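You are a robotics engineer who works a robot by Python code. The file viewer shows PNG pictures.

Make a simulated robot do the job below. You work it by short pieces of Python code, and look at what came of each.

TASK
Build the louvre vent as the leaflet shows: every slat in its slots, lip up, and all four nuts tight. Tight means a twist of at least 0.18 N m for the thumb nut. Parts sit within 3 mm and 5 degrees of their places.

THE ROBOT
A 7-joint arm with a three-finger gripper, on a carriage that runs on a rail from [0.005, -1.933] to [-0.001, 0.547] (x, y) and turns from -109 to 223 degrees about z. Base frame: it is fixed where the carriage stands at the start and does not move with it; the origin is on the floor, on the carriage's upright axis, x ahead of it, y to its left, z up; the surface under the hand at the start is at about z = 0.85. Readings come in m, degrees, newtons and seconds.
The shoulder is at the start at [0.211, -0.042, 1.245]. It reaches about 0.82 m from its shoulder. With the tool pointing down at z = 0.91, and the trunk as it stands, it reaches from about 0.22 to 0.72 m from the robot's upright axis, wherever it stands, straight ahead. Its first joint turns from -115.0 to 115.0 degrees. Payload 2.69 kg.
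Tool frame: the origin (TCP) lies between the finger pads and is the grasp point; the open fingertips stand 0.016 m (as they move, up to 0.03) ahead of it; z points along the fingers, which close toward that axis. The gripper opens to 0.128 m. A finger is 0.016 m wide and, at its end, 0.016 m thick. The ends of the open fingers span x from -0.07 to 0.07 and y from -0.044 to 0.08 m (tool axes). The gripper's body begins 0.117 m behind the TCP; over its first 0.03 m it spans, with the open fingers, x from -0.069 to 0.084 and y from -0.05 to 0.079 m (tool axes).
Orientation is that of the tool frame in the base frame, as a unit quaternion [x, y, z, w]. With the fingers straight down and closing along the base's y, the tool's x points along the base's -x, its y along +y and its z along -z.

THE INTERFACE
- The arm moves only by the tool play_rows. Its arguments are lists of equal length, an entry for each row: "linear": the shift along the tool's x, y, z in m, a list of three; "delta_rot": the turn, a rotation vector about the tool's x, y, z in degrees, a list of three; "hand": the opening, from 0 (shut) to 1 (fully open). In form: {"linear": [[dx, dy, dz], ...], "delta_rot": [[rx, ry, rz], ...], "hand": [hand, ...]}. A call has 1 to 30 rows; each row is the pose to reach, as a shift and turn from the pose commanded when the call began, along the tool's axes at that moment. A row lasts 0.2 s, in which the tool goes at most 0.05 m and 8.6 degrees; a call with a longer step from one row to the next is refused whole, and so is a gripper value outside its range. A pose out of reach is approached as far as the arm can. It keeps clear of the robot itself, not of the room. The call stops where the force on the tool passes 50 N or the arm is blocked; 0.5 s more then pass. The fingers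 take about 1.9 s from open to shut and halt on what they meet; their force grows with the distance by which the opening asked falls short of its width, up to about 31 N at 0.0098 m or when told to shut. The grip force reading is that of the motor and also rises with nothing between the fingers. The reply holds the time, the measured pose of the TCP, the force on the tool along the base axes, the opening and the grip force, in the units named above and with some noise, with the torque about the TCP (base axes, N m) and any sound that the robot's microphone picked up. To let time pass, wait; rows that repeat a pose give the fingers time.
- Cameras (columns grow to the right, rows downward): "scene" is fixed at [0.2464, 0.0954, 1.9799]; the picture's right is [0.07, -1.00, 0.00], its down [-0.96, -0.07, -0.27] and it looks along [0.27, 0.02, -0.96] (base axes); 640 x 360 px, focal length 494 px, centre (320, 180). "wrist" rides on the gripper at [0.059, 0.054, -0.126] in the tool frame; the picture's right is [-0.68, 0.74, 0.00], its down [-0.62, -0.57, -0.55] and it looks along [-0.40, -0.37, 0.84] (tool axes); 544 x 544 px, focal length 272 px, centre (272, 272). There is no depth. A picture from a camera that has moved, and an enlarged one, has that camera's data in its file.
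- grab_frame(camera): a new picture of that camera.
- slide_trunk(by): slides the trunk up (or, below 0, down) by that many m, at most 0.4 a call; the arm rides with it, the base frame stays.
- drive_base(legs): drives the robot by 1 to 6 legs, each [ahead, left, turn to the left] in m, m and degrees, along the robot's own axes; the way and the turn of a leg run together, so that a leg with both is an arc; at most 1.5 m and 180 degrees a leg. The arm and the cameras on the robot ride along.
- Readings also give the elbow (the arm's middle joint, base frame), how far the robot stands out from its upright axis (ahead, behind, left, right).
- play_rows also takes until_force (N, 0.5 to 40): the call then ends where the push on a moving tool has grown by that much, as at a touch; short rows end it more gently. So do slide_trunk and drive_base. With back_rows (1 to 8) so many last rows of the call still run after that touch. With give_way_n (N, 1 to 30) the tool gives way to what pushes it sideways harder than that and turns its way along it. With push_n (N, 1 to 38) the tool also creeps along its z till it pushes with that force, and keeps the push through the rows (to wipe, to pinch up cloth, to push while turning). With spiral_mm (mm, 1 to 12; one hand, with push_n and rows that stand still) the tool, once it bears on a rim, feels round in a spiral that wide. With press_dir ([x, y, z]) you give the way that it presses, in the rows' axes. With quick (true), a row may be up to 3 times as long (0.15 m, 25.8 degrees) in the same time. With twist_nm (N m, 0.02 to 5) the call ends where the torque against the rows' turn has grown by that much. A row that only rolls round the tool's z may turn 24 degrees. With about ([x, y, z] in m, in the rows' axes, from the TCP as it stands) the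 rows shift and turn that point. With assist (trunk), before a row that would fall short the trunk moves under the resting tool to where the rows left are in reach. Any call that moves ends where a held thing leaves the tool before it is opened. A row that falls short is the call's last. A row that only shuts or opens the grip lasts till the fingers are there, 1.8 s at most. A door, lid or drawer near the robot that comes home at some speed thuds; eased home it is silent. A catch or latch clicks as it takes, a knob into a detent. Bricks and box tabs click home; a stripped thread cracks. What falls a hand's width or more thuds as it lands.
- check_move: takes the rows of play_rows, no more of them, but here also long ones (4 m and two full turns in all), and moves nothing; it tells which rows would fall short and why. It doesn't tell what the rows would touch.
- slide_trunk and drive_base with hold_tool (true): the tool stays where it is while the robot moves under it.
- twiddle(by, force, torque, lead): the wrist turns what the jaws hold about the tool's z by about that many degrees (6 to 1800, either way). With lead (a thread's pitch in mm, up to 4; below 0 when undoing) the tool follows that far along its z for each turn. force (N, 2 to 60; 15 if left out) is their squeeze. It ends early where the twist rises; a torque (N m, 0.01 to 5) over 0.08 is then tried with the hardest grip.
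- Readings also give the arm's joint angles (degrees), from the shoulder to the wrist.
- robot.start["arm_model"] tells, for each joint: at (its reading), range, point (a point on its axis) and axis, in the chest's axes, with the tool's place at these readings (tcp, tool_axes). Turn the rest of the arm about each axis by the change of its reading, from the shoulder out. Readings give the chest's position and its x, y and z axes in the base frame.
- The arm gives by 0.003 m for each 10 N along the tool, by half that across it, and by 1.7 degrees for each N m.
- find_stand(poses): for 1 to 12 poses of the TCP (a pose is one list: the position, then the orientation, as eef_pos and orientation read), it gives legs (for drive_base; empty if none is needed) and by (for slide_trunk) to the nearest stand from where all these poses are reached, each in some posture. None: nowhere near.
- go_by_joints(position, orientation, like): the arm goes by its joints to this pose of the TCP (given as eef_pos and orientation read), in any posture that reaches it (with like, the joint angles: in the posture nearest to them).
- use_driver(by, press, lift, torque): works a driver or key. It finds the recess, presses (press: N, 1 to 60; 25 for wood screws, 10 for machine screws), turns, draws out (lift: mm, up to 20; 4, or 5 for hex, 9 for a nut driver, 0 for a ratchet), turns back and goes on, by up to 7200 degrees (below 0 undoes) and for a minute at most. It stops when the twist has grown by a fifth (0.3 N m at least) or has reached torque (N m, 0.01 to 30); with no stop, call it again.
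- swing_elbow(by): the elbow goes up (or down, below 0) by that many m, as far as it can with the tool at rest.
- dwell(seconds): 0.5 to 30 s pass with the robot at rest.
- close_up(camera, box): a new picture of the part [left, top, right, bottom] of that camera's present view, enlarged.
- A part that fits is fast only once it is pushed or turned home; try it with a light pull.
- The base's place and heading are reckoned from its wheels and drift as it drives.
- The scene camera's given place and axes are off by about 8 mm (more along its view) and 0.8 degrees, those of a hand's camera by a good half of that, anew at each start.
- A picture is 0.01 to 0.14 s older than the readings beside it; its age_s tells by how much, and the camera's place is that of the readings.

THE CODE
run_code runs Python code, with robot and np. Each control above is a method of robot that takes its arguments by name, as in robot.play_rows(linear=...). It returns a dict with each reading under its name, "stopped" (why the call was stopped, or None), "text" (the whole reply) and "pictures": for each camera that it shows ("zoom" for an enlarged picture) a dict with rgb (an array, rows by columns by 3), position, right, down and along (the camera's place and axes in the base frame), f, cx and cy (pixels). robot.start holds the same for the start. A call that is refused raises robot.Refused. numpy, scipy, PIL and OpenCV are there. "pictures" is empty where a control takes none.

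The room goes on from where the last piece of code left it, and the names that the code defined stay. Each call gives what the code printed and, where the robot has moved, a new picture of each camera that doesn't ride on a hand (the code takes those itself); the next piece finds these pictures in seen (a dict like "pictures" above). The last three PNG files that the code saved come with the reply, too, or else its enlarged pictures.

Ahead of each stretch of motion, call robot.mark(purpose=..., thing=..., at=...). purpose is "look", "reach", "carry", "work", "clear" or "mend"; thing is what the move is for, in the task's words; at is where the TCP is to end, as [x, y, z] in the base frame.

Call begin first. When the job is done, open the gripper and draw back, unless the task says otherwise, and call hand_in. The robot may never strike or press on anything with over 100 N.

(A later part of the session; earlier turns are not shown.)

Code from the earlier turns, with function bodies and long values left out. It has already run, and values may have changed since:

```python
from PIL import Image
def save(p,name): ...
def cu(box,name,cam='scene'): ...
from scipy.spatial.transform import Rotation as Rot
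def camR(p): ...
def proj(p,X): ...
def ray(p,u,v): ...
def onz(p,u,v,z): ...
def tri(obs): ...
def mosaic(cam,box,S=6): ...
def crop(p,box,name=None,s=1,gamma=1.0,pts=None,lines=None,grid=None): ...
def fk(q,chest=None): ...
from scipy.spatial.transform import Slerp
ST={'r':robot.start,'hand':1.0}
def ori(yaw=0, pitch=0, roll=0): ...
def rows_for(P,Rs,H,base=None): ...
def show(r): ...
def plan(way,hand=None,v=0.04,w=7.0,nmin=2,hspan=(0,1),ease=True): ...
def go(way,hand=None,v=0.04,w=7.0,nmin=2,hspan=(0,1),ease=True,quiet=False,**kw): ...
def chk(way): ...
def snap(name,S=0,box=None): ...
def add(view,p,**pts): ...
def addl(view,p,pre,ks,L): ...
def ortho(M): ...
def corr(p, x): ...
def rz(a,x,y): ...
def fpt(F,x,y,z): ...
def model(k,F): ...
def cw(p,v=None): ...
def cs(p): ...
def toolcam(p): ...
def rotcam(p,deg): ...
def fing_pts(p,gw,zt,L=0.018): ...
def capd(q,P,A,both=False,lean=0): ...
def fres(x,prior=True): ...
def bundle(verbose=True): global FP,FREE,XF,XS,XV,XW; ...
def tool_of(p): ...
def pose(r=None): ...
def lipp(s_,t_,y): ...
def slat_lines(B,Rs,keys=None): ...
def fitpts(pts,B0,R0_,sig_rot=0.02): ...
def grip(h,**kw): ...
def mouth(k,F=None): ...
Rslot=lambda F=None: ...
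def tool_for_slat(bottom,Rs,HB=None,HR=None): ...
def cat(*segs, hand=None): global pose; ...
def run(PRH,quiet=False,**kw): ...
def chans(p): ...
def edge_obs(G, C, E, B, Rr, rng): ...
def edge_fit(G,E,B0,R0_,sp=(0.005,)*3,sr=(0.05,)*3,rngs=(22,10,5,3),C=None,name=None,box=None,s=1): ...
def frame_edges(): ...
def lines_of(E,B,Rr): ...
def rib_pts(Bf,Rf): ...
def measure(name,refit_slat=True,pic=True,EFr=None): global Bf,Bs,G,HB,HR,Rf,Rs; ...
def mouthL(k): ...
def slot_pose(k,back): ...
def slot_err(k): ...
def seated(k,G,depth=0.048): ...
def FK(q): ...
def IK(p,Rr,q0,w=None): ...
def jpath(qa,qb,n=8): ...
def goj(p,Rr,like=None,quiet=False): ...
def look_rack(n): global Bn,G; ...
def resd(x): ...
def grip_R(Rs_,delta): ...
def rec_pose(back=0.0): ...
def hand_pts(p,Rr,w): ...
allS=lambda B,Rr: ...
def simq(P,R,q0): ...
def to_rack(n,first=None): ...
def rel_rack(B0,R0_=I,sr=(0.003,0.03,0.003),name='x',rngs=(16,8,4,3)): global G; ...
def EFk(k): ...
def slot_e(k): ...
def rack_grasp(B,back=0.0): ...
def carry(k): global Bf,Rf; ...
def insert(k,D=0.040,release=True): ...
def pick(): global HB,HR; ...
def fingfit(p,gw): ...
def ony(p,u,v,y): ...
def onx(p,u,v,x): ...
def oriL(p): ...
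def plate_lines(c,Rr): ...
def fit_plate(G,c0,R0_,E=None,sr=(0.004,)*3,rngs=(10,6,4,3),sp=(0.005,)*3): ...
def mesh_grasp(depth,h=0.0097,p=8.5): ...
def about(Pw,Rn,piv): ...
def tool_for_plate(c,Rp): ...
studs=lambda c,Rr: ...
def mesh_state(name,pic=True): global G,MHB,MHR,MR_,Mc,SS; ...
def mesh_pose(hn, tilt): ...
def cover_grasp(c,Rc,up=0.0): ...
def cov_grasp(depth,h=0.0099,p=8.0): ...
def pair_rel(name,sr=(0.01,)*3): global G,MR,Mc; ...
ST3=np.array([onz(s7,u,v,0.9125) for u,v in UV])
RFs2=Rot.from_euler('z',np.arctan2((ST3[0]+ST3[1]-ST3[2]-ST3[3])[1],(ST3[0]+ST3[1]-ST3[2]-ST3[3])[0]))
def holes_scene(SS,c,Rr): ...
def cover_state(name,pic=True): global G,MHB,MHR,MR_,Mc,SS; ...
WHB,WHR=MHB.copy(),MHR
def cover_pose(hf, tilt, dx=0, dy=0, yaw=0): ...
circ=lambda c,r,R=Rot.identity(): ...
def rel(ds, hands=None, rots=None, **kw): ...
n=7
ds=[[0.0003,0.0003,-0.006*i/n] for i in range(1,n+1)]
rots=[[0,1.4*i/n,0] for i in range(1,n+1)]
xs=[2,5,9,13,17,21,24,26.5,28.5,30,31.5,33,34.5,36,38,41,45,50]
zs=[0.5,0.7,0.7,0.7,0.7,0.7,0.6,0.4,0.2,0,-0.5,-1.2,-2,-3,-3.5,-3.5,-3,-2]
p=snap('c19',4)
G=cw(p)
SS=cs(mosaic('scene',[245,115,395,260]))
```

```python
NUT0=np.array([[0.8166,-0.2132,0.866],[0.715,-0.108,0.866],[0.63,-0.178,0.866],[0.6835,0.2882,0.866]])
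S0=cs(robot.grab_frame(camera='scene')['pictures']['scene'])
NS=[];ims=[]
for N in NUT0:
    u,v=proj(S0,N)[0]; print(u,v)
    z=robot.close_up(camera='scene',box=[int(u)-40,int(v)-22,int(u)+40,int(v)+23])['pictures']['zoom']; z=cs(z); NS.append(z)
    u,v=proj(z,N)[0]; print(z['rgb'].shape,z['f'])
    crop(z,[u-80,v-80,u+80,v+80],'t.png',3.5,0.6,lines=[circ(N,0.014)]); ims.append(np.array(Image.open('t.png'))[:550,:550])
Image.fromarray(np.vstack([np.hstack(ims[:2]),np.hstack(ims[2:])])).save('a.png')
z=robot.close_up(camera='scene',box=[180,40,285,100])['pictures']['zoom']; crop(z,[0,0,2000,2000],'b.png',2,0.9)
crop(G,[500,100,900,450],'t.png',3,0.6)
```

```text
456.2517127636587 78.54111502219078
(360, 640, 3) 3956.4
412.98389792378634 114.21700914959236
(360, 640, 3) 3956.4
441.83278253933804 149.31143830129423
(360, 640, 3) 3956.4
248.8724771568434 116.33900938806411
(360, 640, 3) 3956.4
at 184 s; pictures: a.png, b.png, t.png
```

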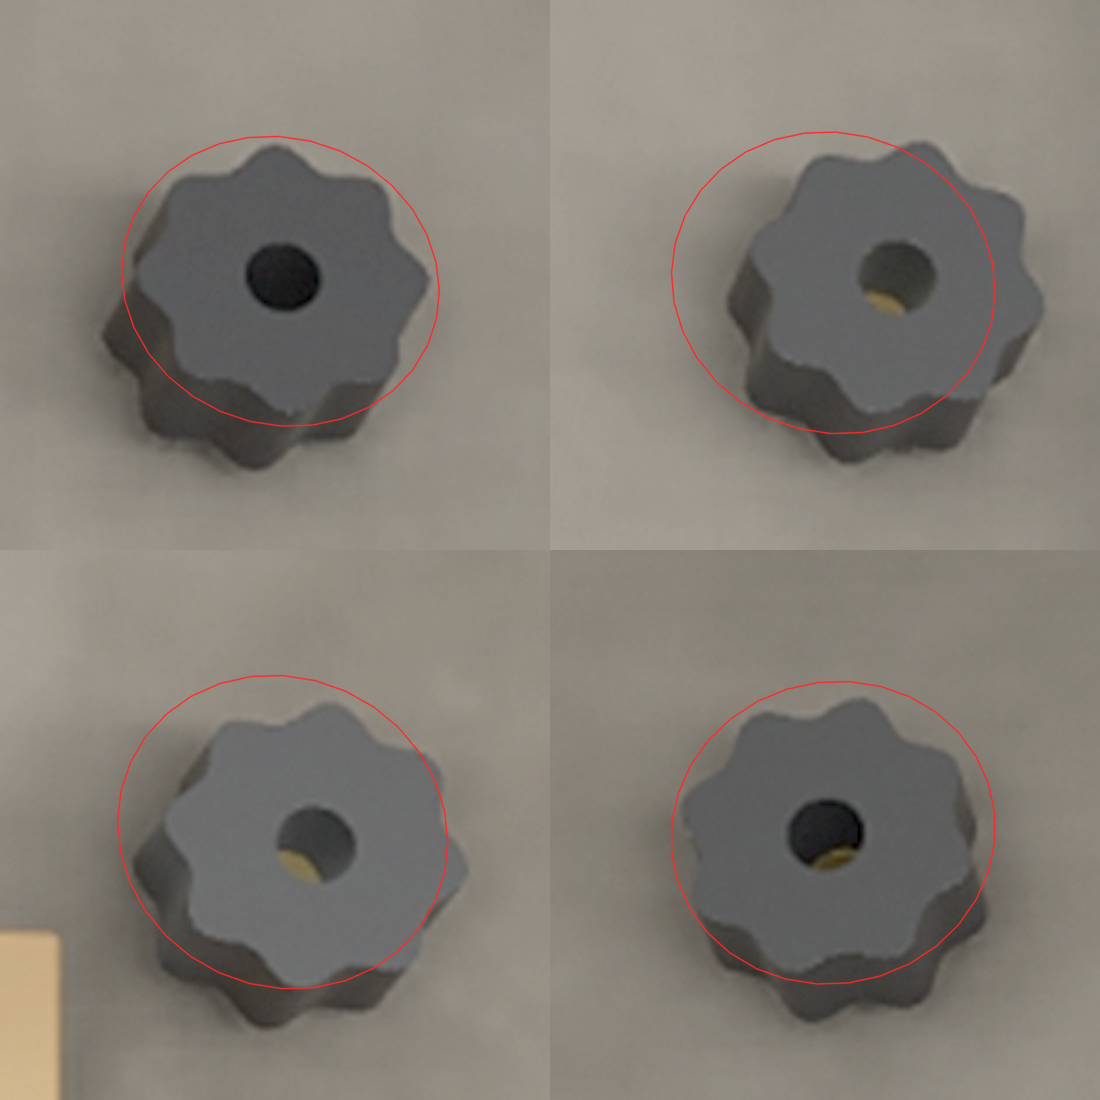

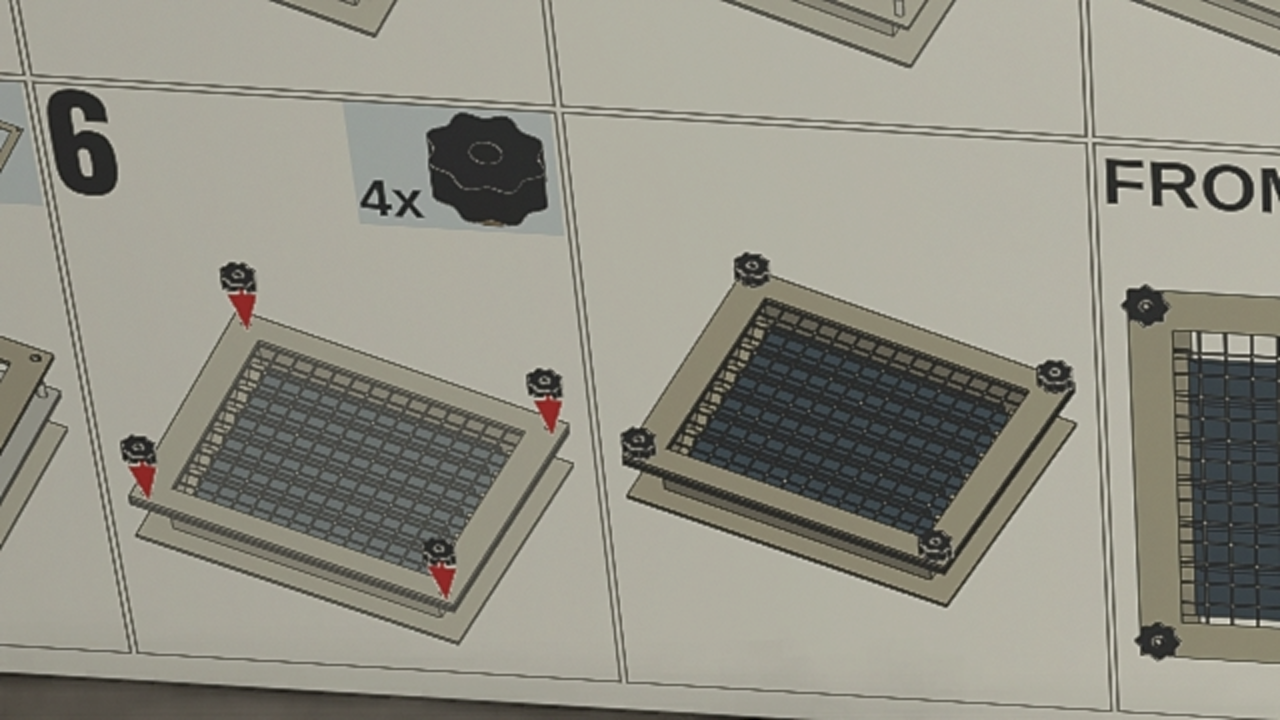

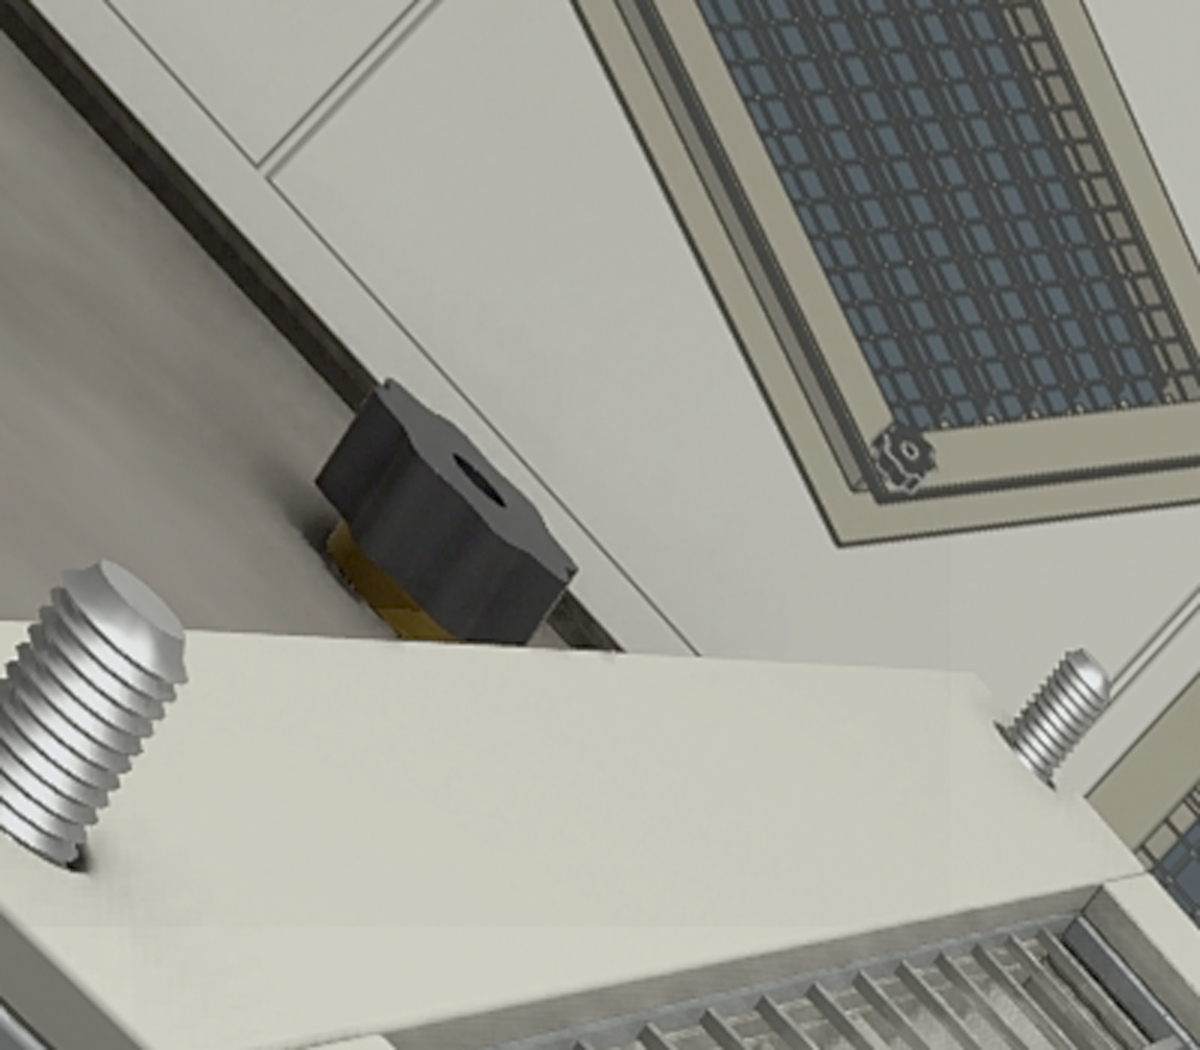

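```python
def zp(z,N,u,v,off=(0,0)):
    uu,vv=proj(z,N)[0]; return (z,int(uu-80)+(u-off[0])/3.5,int(vv-80)+(v-off[1])/3.5)
hc=[zp(NS[0],NUT0[0],283,277),zp(NS[1],NUT0[1],897,278,(550,0)),zp(NS[2],NUT0[2],316,845,(0,550)),zp(NS[3],NUT0[3],826,834,(550,550))]
X,e=tri([hc[3],(G,500+478/3,100+479/3)]); print('nut4 top',X,e)
# vertical extents in the wrist picture
for nm,(u,v) in dict(lobe_top=(385,380),lobe_bot=(316,482),col_top=(345,520),col_bot=(325,548)).items():
    d=ray(G,500+u/3,100+v/3); c=np.array(G['position']); t=((X-c)[:2]@d[:2])/(d[:2]@d[:2]); P=c+t*d
    print(nm,P,np.linalg.norm((P-X)[:2]))
for h in hc: print(onz(*h,X[2]))
# stud top as a check
print(tri([(G,500+1088/3,100+668/3),(SS,214/1.3,143/1.3)]),ST3[0])
# leaflet
W=snap('c20',4); W=cw(W); crop(W,[0,0,2176,2176],'a.png',0.55,0.8)
S2=cs(mosaic('scene',[100,0,340,130],4)); crop(S2,[0,0,2000,2000],'b.png',1.2,0.9)
```

```text
nut4 top [0.683  0.289  0.8666] [np.float64(0.00030691520545705854), np.float64(0.0003069152054570346)]
lobe_top [0.6795 0.3005 0.8671] 0.011980003431897628
lobe_bot [0.6794 0.3007 0.8537] 0.012229898501627754
col_top [0.6806 0.2969 0.8529] 0.008242394890890521
col_bot [0.6806 0.297  0.849 ] 0.008376044174059382
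[ 0.8167 -0.2133  0.8666]
[ 0.7155 -0.1134  0.8666]
[ 0.6288 -0.1807  0.8666]
[0.6831 0.2887 0.8666]
(array([0.6274, 0.2221, 0.9117]), [np.float64(0.00023489174606425458), np.float64(0.0002348917460642753)]) [0.6276 0.2217 0.9125]
at 184 s; pictures: a.png, b.png
```

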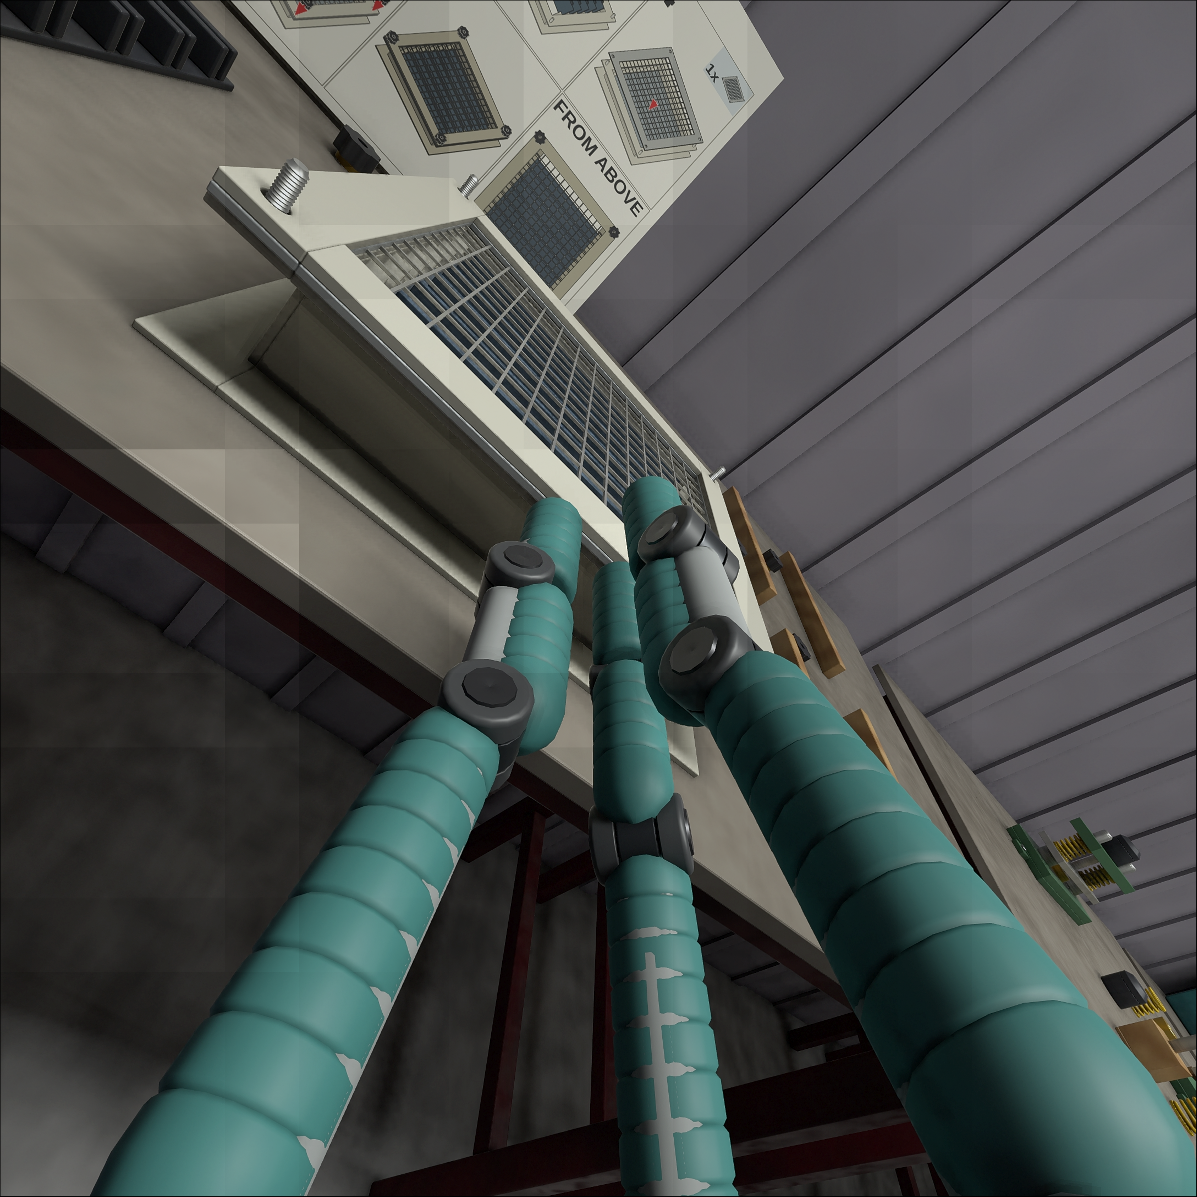

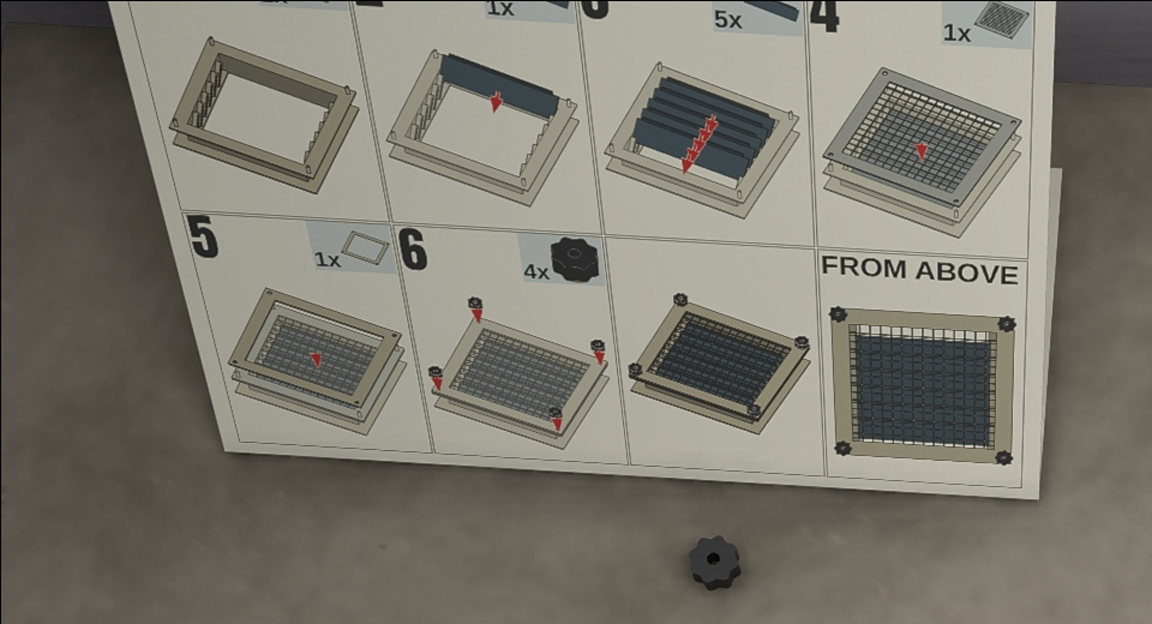

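```python
for a,b in [((653,104),(921,150)),((540,137),(838,314)),((614,232),(1006,324)),((392,37),(680,299))]:
    print(tri([(W,a[0]/.55,a[1]/.55),(S2,b[0]/1.2,b[1]/1.2)]))
NUT=np.array([onz(*h,0.8666) for h in hc])
CH=np.array(ST['r']['chest position']); print(CH)
for cz in (1.264,1.21,1.16,1.32):
  CH=np.array([0.0004,-0.2001,cz]); print('chest',cz)
  for nm,p in [('n3',NUT[2]+[0,0,0.02]),('n2',NUT[1]+[0,0,0.02]),('NR',ST3[3]+[0,0,0.03]),('FR',ST3[1]+[0,0,0.03]),('NL',ST3[2]+[0,0,0.03])]:
    q,e=IK(p,ori(90),[0,0,62,70,0,50,-90]); print(nm,q.round(0),round(e,2))
for th in (12,14,16,18,20,22,25):
    Rr=ori(90,th); p=NUT[0]+[0,0,-0.004]-Rr.apply([0,0,0.022])
    print(th,robot.find_stand(poses=[[float(v) for v in np.r_[p,Rr.as_quat()]]])['text'])
```

```text
(array([0.8268, 0.1876, 1.0209]), [np.float64(0.0006125884046537772), np.float64(0.0006125884046537809)])
(array([0.7821, 0.2282, 0.9441]), [np.float64(0.0004961331383255556), np.float64(0.0004961331383255617)])
(array([0.7823, 0.1468, 0.944 ]), [np.float64(0.0003210430910744744), np.float64(0.00032104309107446765)])
(array([0.8005, 0.3269, 0.9065]), [np.float64(0.015134627730555647), np.float64(0.015134627730555641)])
[ 0.0004 -0.2001  1.2644]
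chest 1.264
n3 [ -0.  -3.  64.  89.  -8.  32. -95.] 0.0
n2 [  -6.   -2.   83.   40.  -18.   67. -100.] 0.0
NR [-13. -26.  42. 138.  19.   0. -71.] 0.0
FR [-13.  -8.  60.  80. -12.  47. -81.] 0.0
NL [-32. -25.  54.  96.  -9.  35. -42.] 0.0
chest 1.21
n3 [  0.  -3.  55.  92. -10.  38. -97.] 0.0
n2 [  -5.   -3.   74.   47.  -19.   70. -101.] 0.0
NR [-22. -12.  29. 141.  -3.  12. -60.] 0.0
FR [-12.  -9.  53.  80. -15.  55. -83.] 0.0
NL [-33. -25.  46.  96. -11.  44. -44.] 0.0
chest 1.16
n3 [  0.  -3.  48.  93. -12.  46. -99.] 0.0
n2 [  -5.   -3.   68.   48.  -21.   76. -103.] 0.0
NR [-21. -12.  18. 139.  -7.  27. -63.] 0.0
FR [-12.  -9.  47.  79. -17.  64. -86.] 0.0
NL [-33. -24.  39.  95. -14.  53. -47.] 0.0
chest 1.32
n3 [ -0.  -2.  74.  82.  -7.  28. -94.] 0.0
n2 [  -8.   -0.  100.   16.  -21.   76. -104.] 1.06
NR [-22. -12.  55. 136.   3. -13. -53.] 0.0
FR [-13.  -8.  69.  76. -11.  41. -80.] 0.0
NL [-32. -25.  63.  92.  -7.  29. -40.] 0.0
12 legs: None
by: None
14 legs: None
by: None
16 legs: None
by: None
18 legs: None
by: None
20 legs: [[0.0, 0.0, -30.0]]
by: -0.1
22 legs: [[0.0, 0.0, -30.0]]
by: -0.1
25 legs: [[0.0, 0.0, -30.0]]
by: -0.1
at 184 s; pictures: scene
```

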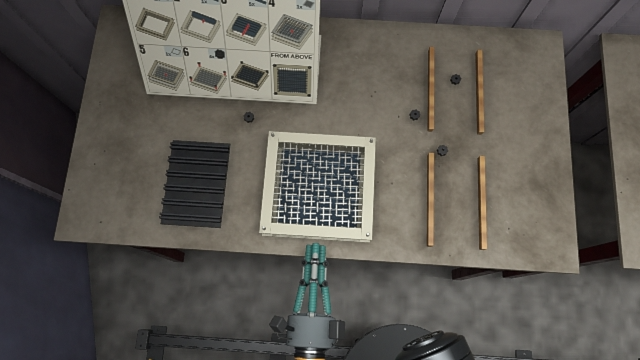

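```python
CH=np.array(ST['r']['chest position']); qa=np.array(ST['r']['joint angles'])
pT=np.r_[NUT[1][:2],1.04]; RT=ori(120)
qb,e=IK(pT,RT,[-5,-3,60,50,-10,70,-130]); print(qb,e)
p0,r0=pose(); pa,Ra,_=FK(qa); print(p0,pa)
jpath(qa,qb,8)
```

```text
[  -5.3352   -2.8888   63.1797   45.8032  -24.337    84.2543 -136.1203] 0.00030254310489797616
[0.3503 0.1037 0.9124] [0.3504 0.1069 0.9122]
0.0 [0.3504 0.1069 0.9122] [ 0.9991  0.0143 -0.0409] wrist [0.0707 0.1029 0.9237] elbow [0.0429 0.1586 1.151 ]
0.12 [0.3756 0.0694 0.9085] [ 0.9331 -0.3404 -0.1163] wrist [0.1143 0.1646 0.9411] elbow [0.1111 0.1785 1.1764]
0.25 [0.394  0.0399 0.9025] [ 0.7417 -0.6269 -0.2386] wrist [0.1863 0.2154 0.9694] elbow [0.1858 0.181  1.2025]
0.38 [0.4133 0.0224 0.8976] [ 0.4689 -0.7901 -0.3949] wrist [0.282  0.2436 1.0081] elbow [0.2619 0.1645 1.2292]
0.5 [0.4429 0.0149 0.8979] [ 0.1813 -0.8037 -0.5668] wrist [0.3921 0.2399 1.0566] elbow [0.3338 0.129  1.2562]
0.62 [0.49   0.0095 0.9084] [-0.0498 -0.678  -0.7334] wrist [0.5039 0.1993 1.1137] elbow [0.3961 0.0762 1.2833]
0.75 [ 0.5564 -0.0061  0.9335] [-0.1682 -0.4578 -0.873 ] wrist [0.6035 0.1221 1.1779] elbow [0.4442 0.0095 1.3102]
0.88 [ 0.6359 -0.0442  0.9767] [-0.148  -0.2089 -0.9667] wrist [0.6773 0.0143 1.2474] elbow [ 0.4748 -0.0665  1.3367]
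1.0 [ 0.7155 -0.1134  1.04  ] [ 0.  0. -1.] wrist [ 0.7155 -0.1134  1.32  ] elbow [ 0.4861 -0.1465  1.3626]
at 184 s; pictures: none, as the robot has not moved
```

```python
def bez(C,t):
    C=[np.array(c,float) for c in C]
    while len(C)>1: C=[a*(1-t)+b*t for a,b in zip(C[:-1],C[1:])]
    return C[0]
def easeu(n):
    wt=np.ones(n); wt[0]=wt[-1]=0.3; wt[1]=wt[-2]=0.65; return np.cumsum(wt)/wt.sum()
def stepmax(P,R,p0,r0):
    Ra=Rot.concatenate([r0]+list(R)); return np.linalg.norm(np.diff(np.vstack([p0,P]),axis=0),axis=1).max(),np.degrees((Ra[:-1].inv()*Ra[1:]).magnitude()).max()
n=24; u=easeu(n)
P=np.array([bez([p0,[0.335,0.10,1.02],[0.50,0.02,1.06],pT],t) for t in u])
for mode in (0.0,0.5,1.0):
    sl=Slerp([0,1],Rot.concatenate([r0,RT])); R=[]
    for t in u:
        A=sl(t); B=FK(qa+(qb-qa)*t)[1]; R.append(Slerp([0,1],Rot.concatenate([A,B]))(mode))
    Q=simq(P,R,qa); print(mode,stepmax(P,R,p0,r0),np.abs(np.diff(Q,axis=0)).max(0).round(1)); print(Q[[3,7,11,15,19,23]].round(0))
    print(robot.check_move(**rows_for(P,R,[0.28]*n,(p0,r0)))['text'])
    if mode==0.5: keep=(P,R)
```

```text
0.0 (np.float64(0.03339649005407477), np.float64(7.257846955656982)) [ 3.4  2.9  5.9 13.2  6.4  7.8  7.2]
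[[ -46.  -63.   91.  103.  -86.   89.  -90.]
 [ -37.  -58.   71.  110.  -79.   82.  -82.]
 [ -26.  -50.   53.  113.  -73.   72.  -79.]
 [ -13.  -39.   43.  106.  -60.   62.  -88.]
 [   0.  -28.   47.   82.  -36.   63. -113.]
 [   7.  -19.   66.   40.  -26.   88. -134.]]
every row is in reach
0.5 (np.float64(0.03339649005407477), np.float64(7.675058789846095)) [3.2 2.6 5.2 9.  4.1 3.1 3.1]
[[ -45.  -62.   91.   99.  -84.   92.  -99.]
 [ -36.  -54.   73.   98.  -74.   90. -102.]
 [ -24.  -46.   58.   96.  -64.   85. -105.]
 [ -12.  -36.   50.   87.  -51.   80. -113.]
 [  -0.  -26.   53.   68.  -35.   79. -125.]
 [   6.  -18.   66.   40.  -26.   88. -134.]]
every row is in reach
1.0 (np.float64(0.03339649005407477), np.float64(8.283961077741187)) [3.  2.5 5.  3.4 4.4 3.5 4.6]
[[ -44.  -61.   91.   94.  -83.   96. -108.]
 [ -35.  -51.   77.   84.  -73.  103. -122.]
 [ -23.  -41.   67.   75.  -64.  106. -130.]
 [ -12.  -32.   61.   64.  -53.  104. -135.]
 [  -1.  -23.   62.   50.  -38.   98. -137.]
 [   6.  -18.   65.   41.  -26.   88. -134.]]
every row is in reach
at 184 s; pictures: scene
```

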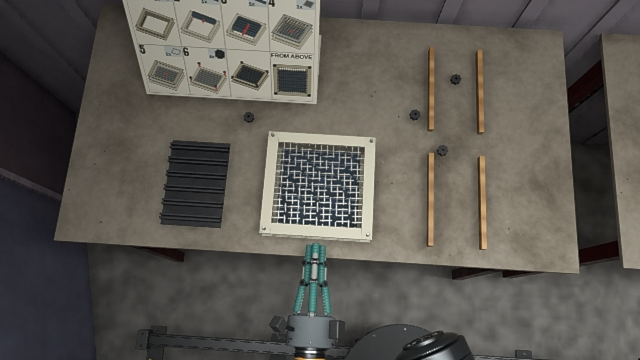

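```python
P,R=keep
def boxd(X,lo,hi): return np.linalg.norm(np.maximum(0,np.maximum(np.array(lo)-X[:,:3],X[:,:3]-np.array(hi))),axis=1)-X[:,3]
cl=[boxd(hand_pts(p,Rr,0.03),[0.399,-0.017,0.85],[0.638,0.232,0.913]).min() for p,Rr in zip(P,R)]; print(np.round(cl,3))
assert min(cl)>0.008
H=0.125+(0.28-0.125)*np.clip((u-0.2)/0.6,0,1)
robot.mark(purpose='reach',thing='thumb nut',at=[float(NUT[1][0]),float(NUT[1][1]),0.8865])
r=run((P,R,H,(p0,r0)))
if not r['stopped']:
    r=robot.slide_trunk(by=-0.11); ST['r']=r; show(r); print(r['chest position'])
    G=cw(snap('n2a',4)); crop(G,[600,600,1700,1700],'a.png',1,0.7,lines=[circ(NUT[1],0.013),circ(NUT[1],0.0033)])
```

```text
[0.017 0.017 0.019 0.025 0.034 0.039 0.044 0.049 0.055 0.062 0.068 0.073 0.077 0.081 0.085 0.088 0.091 0.093 0.096 0.099 0.106 0.12  0.133 0.14 ]
t 189.2 pos [ 0.7168 -0.1096  1.0423] z [-0.001  -0.0017 -1.    ] F [0.9, 0.8, -0.3] T [-0.02, 0.01, -0.01] w 0.036 gf 0.1 q [-3.3, -6.0, 63.7, 44.3, -24.8, 85.6, -135.8]  
    joints allow a turn about the tool's z of: [320.0, -30.0] | stops so far: 1
t 191.2 pos [ 0.7176 -0.1107  0.9311] z [ 0.0007 -0.0027 -1.    ] F [-1.2, 0.7, -0.4] T [0.0, 0.01, 0.02] w 0.036 gf 0.0 q [-2.2, -7.6, 63.9, 43.9, -24.9, 85.7, -135.4]  
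    stops so far: 1
[0.0012, -0.2008, 1.1554]
at 191 s; pictures: scene, a.png
```

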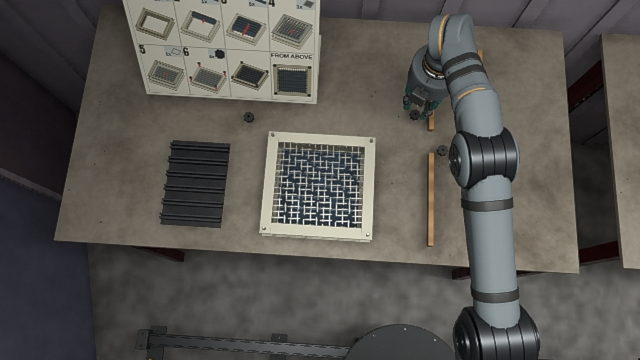

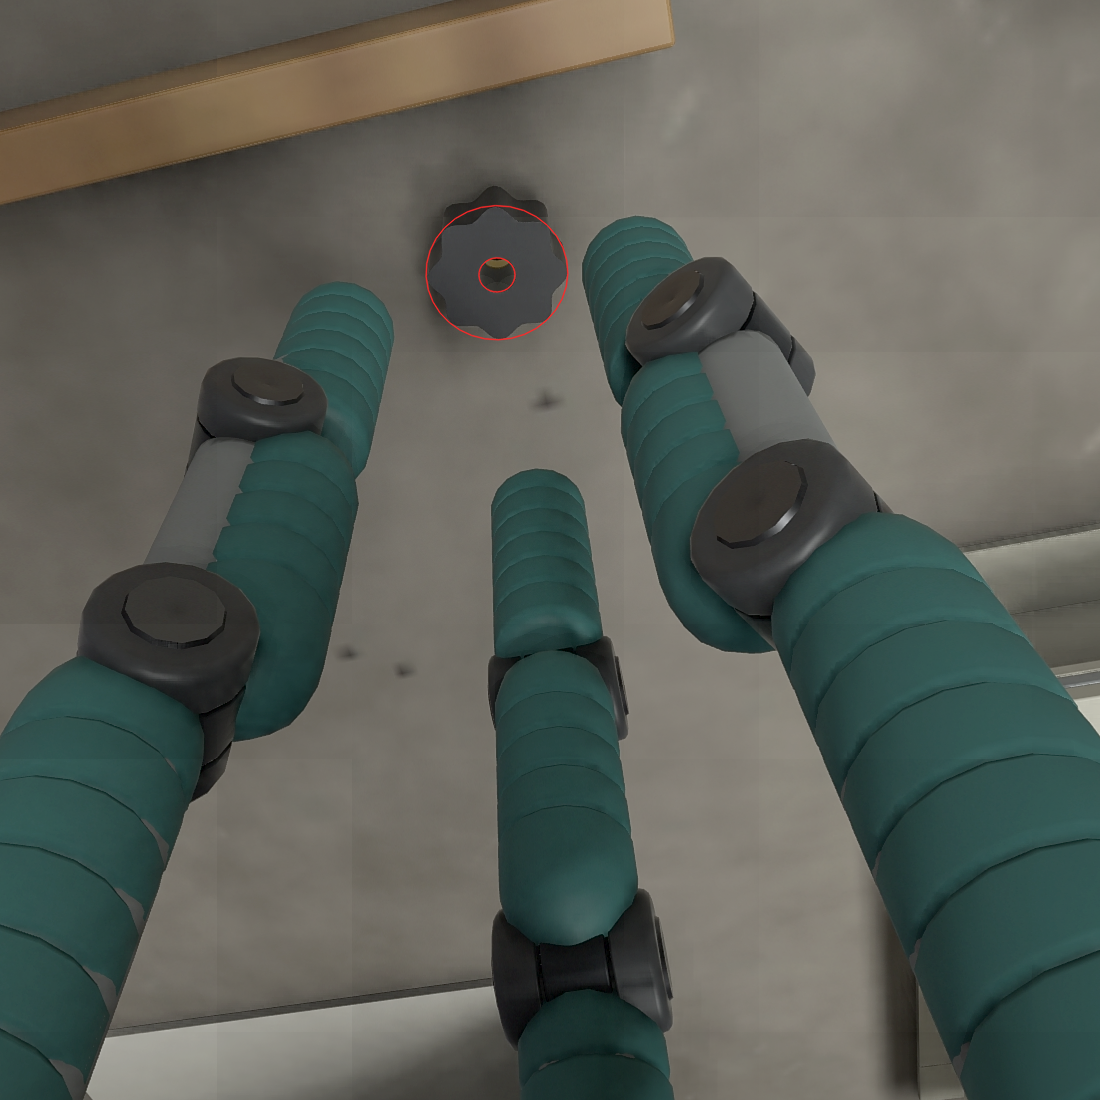

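```python
r=go([(np.r_[NUT[1][:2],0.905],ori(120)),(np.r_[NUT[1][:2],0.884],ori(120))],v=0.012,until_force=5)
if not r['stopped']:
    r=grip(0.0)
G=cw(snap('n2b',6,[180,180,380,380])); crop(G,[0,0,1200,1200],'a.png',1,0.7,lines=[circ(NUT[1],0.013),circ(NUT[1],0.0033)])
print(G['tool'][0])
```

```text
t 193.5 pos [ 0.7172 -0.1118  0.8834] z [-0.001  -0.0017 -1.    ] F [0.0, 0.3, -0.3] T [0.02, -0.01, 0.02] w 0.036 gf 0.1 q [-1.6, -8.2, 68.4, 46.1, -21.9, 77.5, -131.9]  
    joints allow a turn about the tool's z of: [320.0, -40.0] | stops so far: 1
t 194.5 pos [ 0.7172 -0.1118  0.8836] z [ 0. -0. -1.] F [0.5, -0.1, 0.2] T [0.01, 0.01, 0.0] w 0.0244 gf 31.2 q [-1.5, -8.2, 68.3, 46.1, -21.9, 77.4, -131.9]  
    mean force: [-0.05, -0.28, 0.01] | joints allow a turn about the tool's z of: [320.0, -40.0] | stops so far: 1
[ 0.716  -0.1133  0.8835]
at 195 s; pictures: scene, a.png
```

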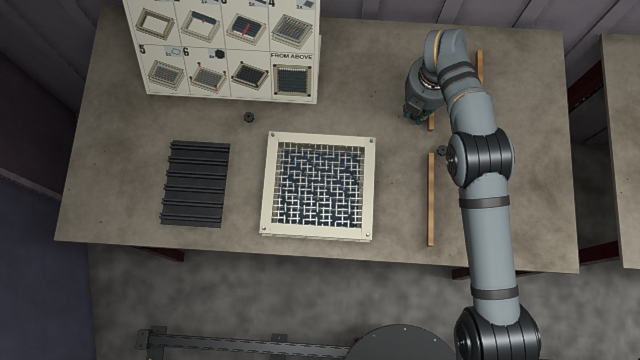

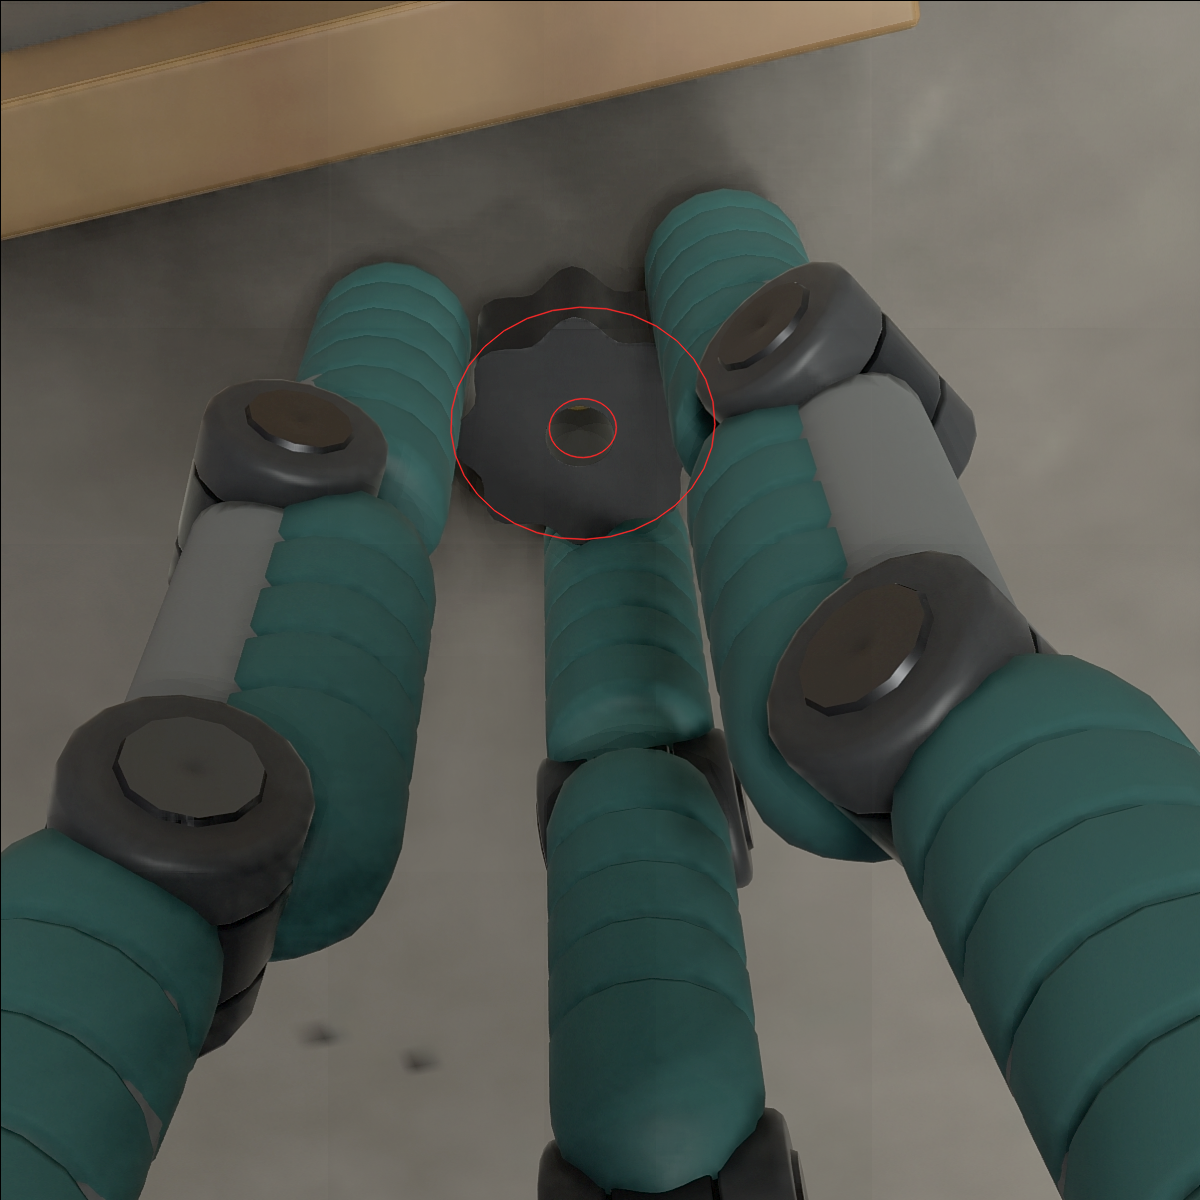

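```python
tp,tR=G['tool']; NH=tR.inv().apply(onz(G,581,435,0.8666)-tp); print('nut top in tool',NH)
def curve(C,Rn,n,hand=None,hs=(0,1),rs=(0,1),**kw):
    p0,r0=pose(); u=easeu(n); sl=Slerp([0,1],Rot.concatenate([r0,Rn]))
    P=np.array([bez([p0]+list(C),t) for t in u]); R=[sl(np.clip((t-rs[0])/(rs[1]-rs[0]),0,1)) for t in u]
    h0=ST['hand']; h1=h0 if hand is None else hand
    H=h0+(h1-h0)*np.clip((u-hs[0])/(hs[1]-hs[0]),0,1)
    print('steps',stepmax(P,R,p0,r0)); return (P,R,H,(p0,r0))
S_=ST3[1]
robot.mark(purpose='carry',thing='thumb nut',at=[float(S_[0]),float(S_[1]),0.9455])
pl=curve([tp+[0,0,0.09],S_+[0.02,-0.025,0.09],S_+[0,0,0.068]],ori(163),12,rs=(0.15,1))
r=run(pl)
G=cw(snap('n2c',6,[140,120,400,380])); tp,tR=G['tool']
Cc=np.array([0.5186,0.1074,0.901])
crop(G,[0,0,1560,1560],'a.png',0.8,0.7,lines=[circ(tp+tR.apply(NH),0.0033),circ(S_,0.0022),[S_,S_-[0,0,0.0115]]]+plate_lines(Cc,RFs2)[:2])
print(tp)
```

```text
nut top in tool [-0.0006 -0.0002  0.0169]
steps (np.float64(0.02341551157853071), np.float64(5.145002055131317))
t 197.4 pos [ 0.629  -0.0057  0.9807] z [ 0.0023  0.0017 -1.    ] F [0.1, -0.2, 1.0] T [-0.02, -0.02, -0.02] w 0.0244 gf 30.7 q [-1.0, -24.3, 45.1, 71.2, -20.9, 74.9, -158.9]  
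    joints allow a turn about the tool's z of: [350.0, -10.0] | stops so far: 1
[ 0.6282 -0.0078  0.9816]
at 197 s; pictures: scene, a.png
```

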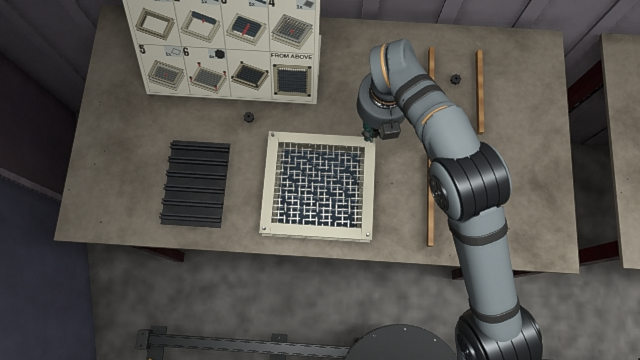

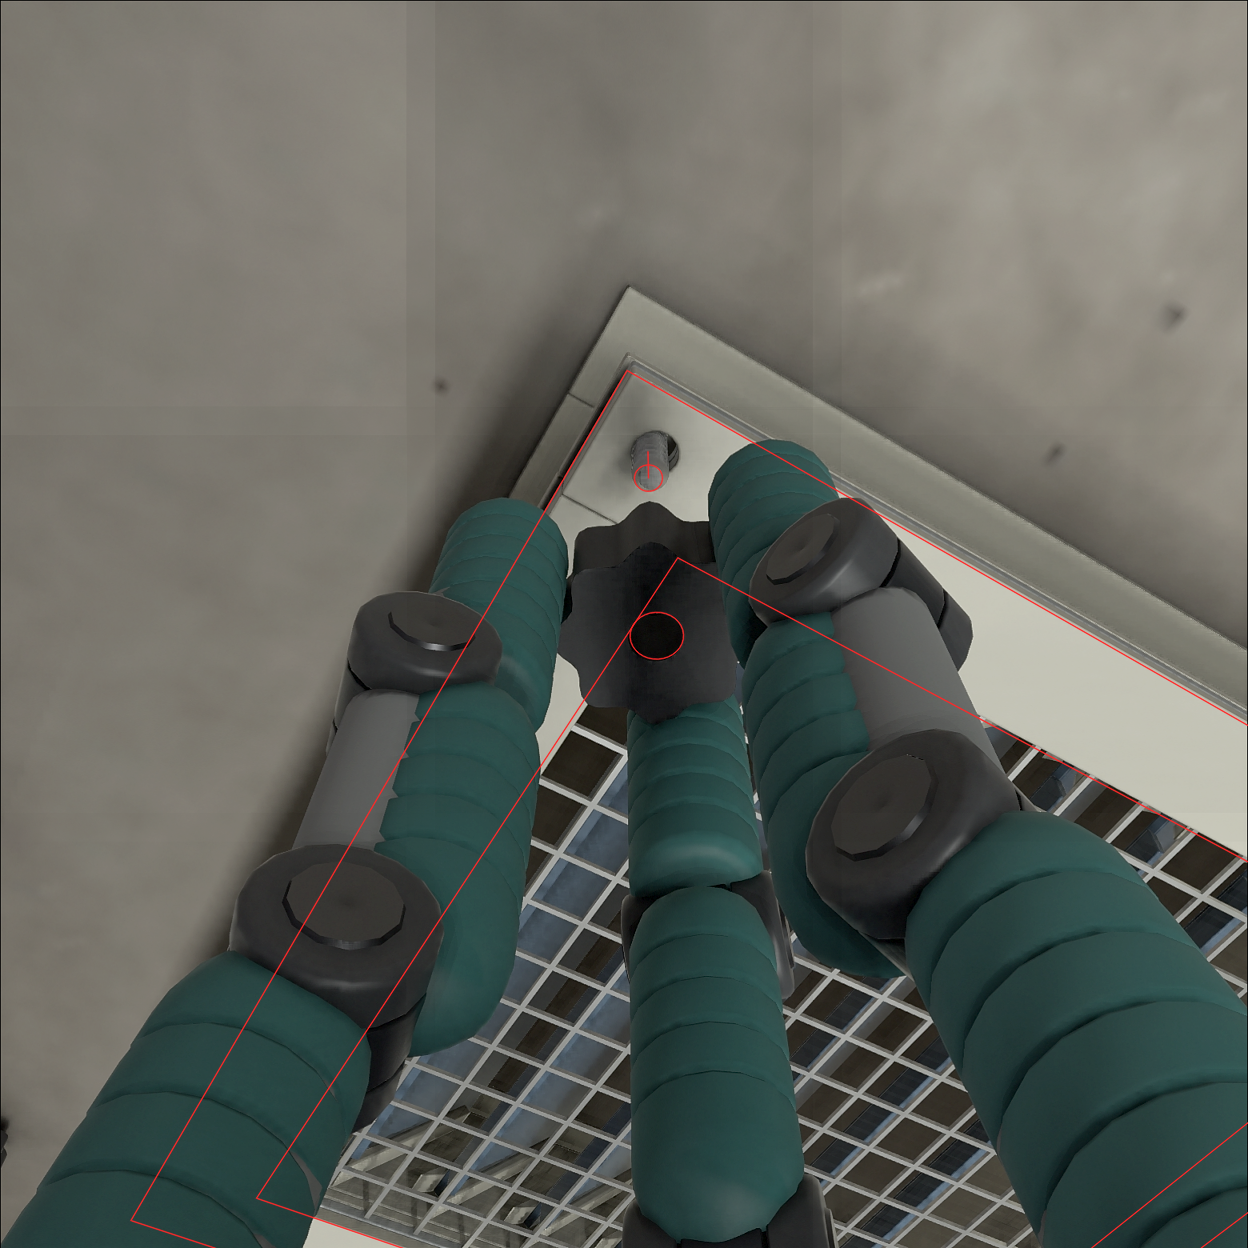

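```python
def nutline(c,R,ph,dz=0):
    t=np.linspace(0,2*np.pi,129); rr=0.012+0.001*np.cos(8*(t-ph))
    return c+R.apply(np.c_[rr*np.cos(t),rr*np.sin(t),0*t+dz])
def nutview(G,S_,NH,ph,name='a.png',g=0.55):
    tp,tR=G['tool']; c=tp+tR.apply(NH); u,v=proj(G,c)[0]
    q=crop(G,[u-150,v-290,u+150,v+130],name,3,g,lines=[circ(c,0.0033,tR),circ(S_,0.0022),circ(S_-[0,0,0.0115],0.003),nutline(c,tR,ph),nutline(c,tR,ph,0.013)])
    return q
q=nutview(G,S_,NH,np.radians(43))
```

```text
at 197 s; pictures: a.png
```

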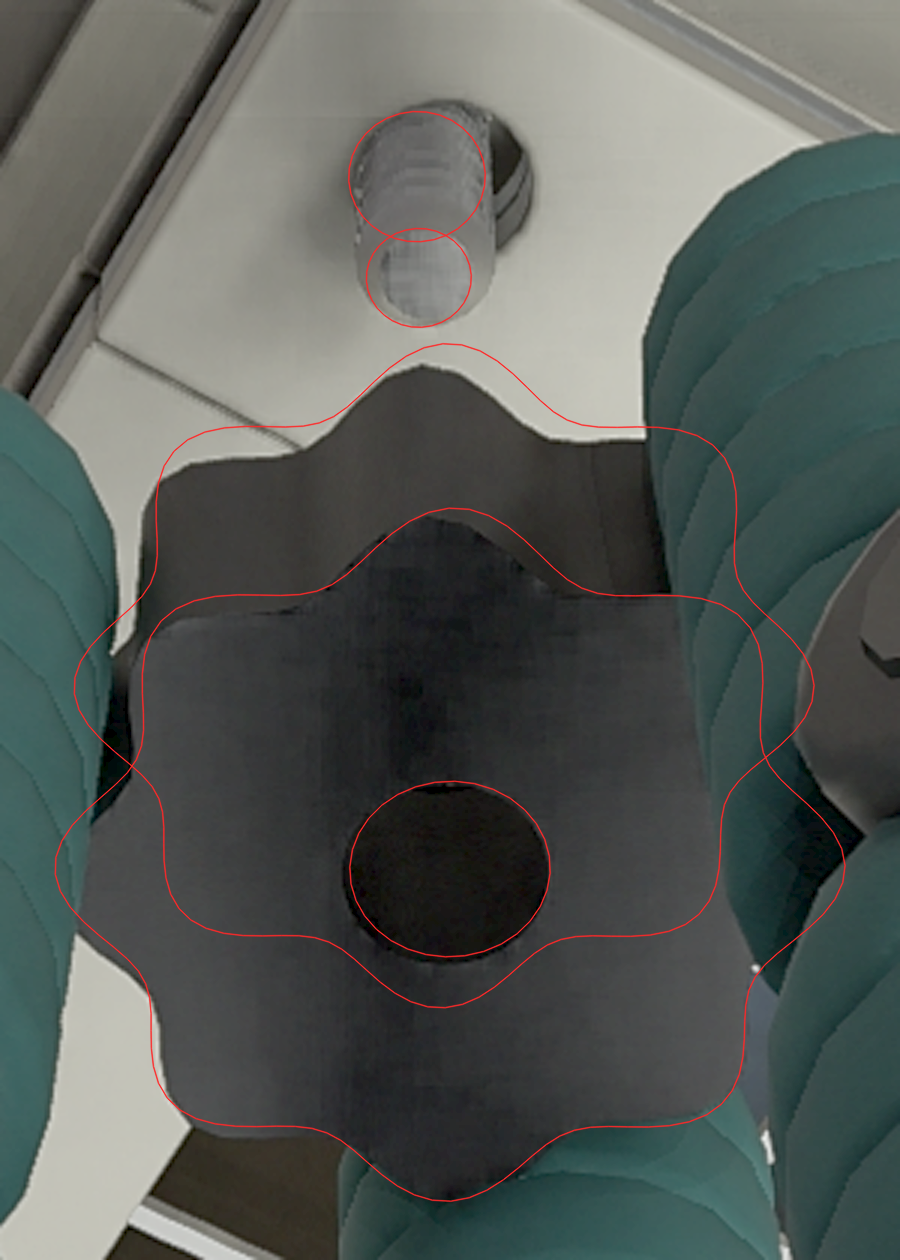

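```python
NH=tR.inv().apply(onz(q,446,873,(tp+tR.apply(NH))[2])-tp)
Sm=onz(q,426,276,0.9122); nb=tp+tR.apply(NH+[0,0,0.017]); d=Sm-nb; print(NH,Sm,nb,d)
tz=tR.as_matrix()[:,2]; print(tz)
fr=[0.15,0.45,0.72,0.88]
ds=[[d[0]*min(1,f*1.6),d[1]*min(1,f*1.6),d[2]*f] for f in fr]+[[d[0],d[1],d[2]+z] for z in (0.002,0.001,0,-0.001,-0.002,-0.003)]
r=rel(ds,until_force=2.0)
G=cw(snap('n2d',6,[140,120,400,380])); tp2,tR2=G['tool']; print(tp2,tp2-tp)
crop(G,[0,0,1560,1560],'a.png',0.8,0.7,lines=[circ(tp2+tR2.apply(NH),0.0033),circ(Sm,0.0022)]+plate_lines(Cc,RFs2)[:2])
```

```text
[-0.0006 -0.0003  0.0169] [ 0.6277 -0.0066  0.9122] [ 0.6279 -0.0073  0.9477] [-0.0002  0.0006 -0.0355]
[ 0.0035  0.0012 -1.    ]
t 200.1 pos [ 0.63   -0.0054  0.9425] z [ 0.0023  0.0017 -1.    ] F [-0.2, -0.1, 0.5] T [-0.03, -0.02, 0.0] w 0.0244 gf 30.7 q [-0.1, -25.6, 48.6, 73.8, -18.4, 67.3, -155.9]  
    joints allow a turn about the tool's z of: [340.0, -10.0] | stops so far: 1
[ 0.6278 -0.0061  0.9429] [-0.0004  0.0017 -0.0387]
at 200 s; pictures: scene, a.png
```

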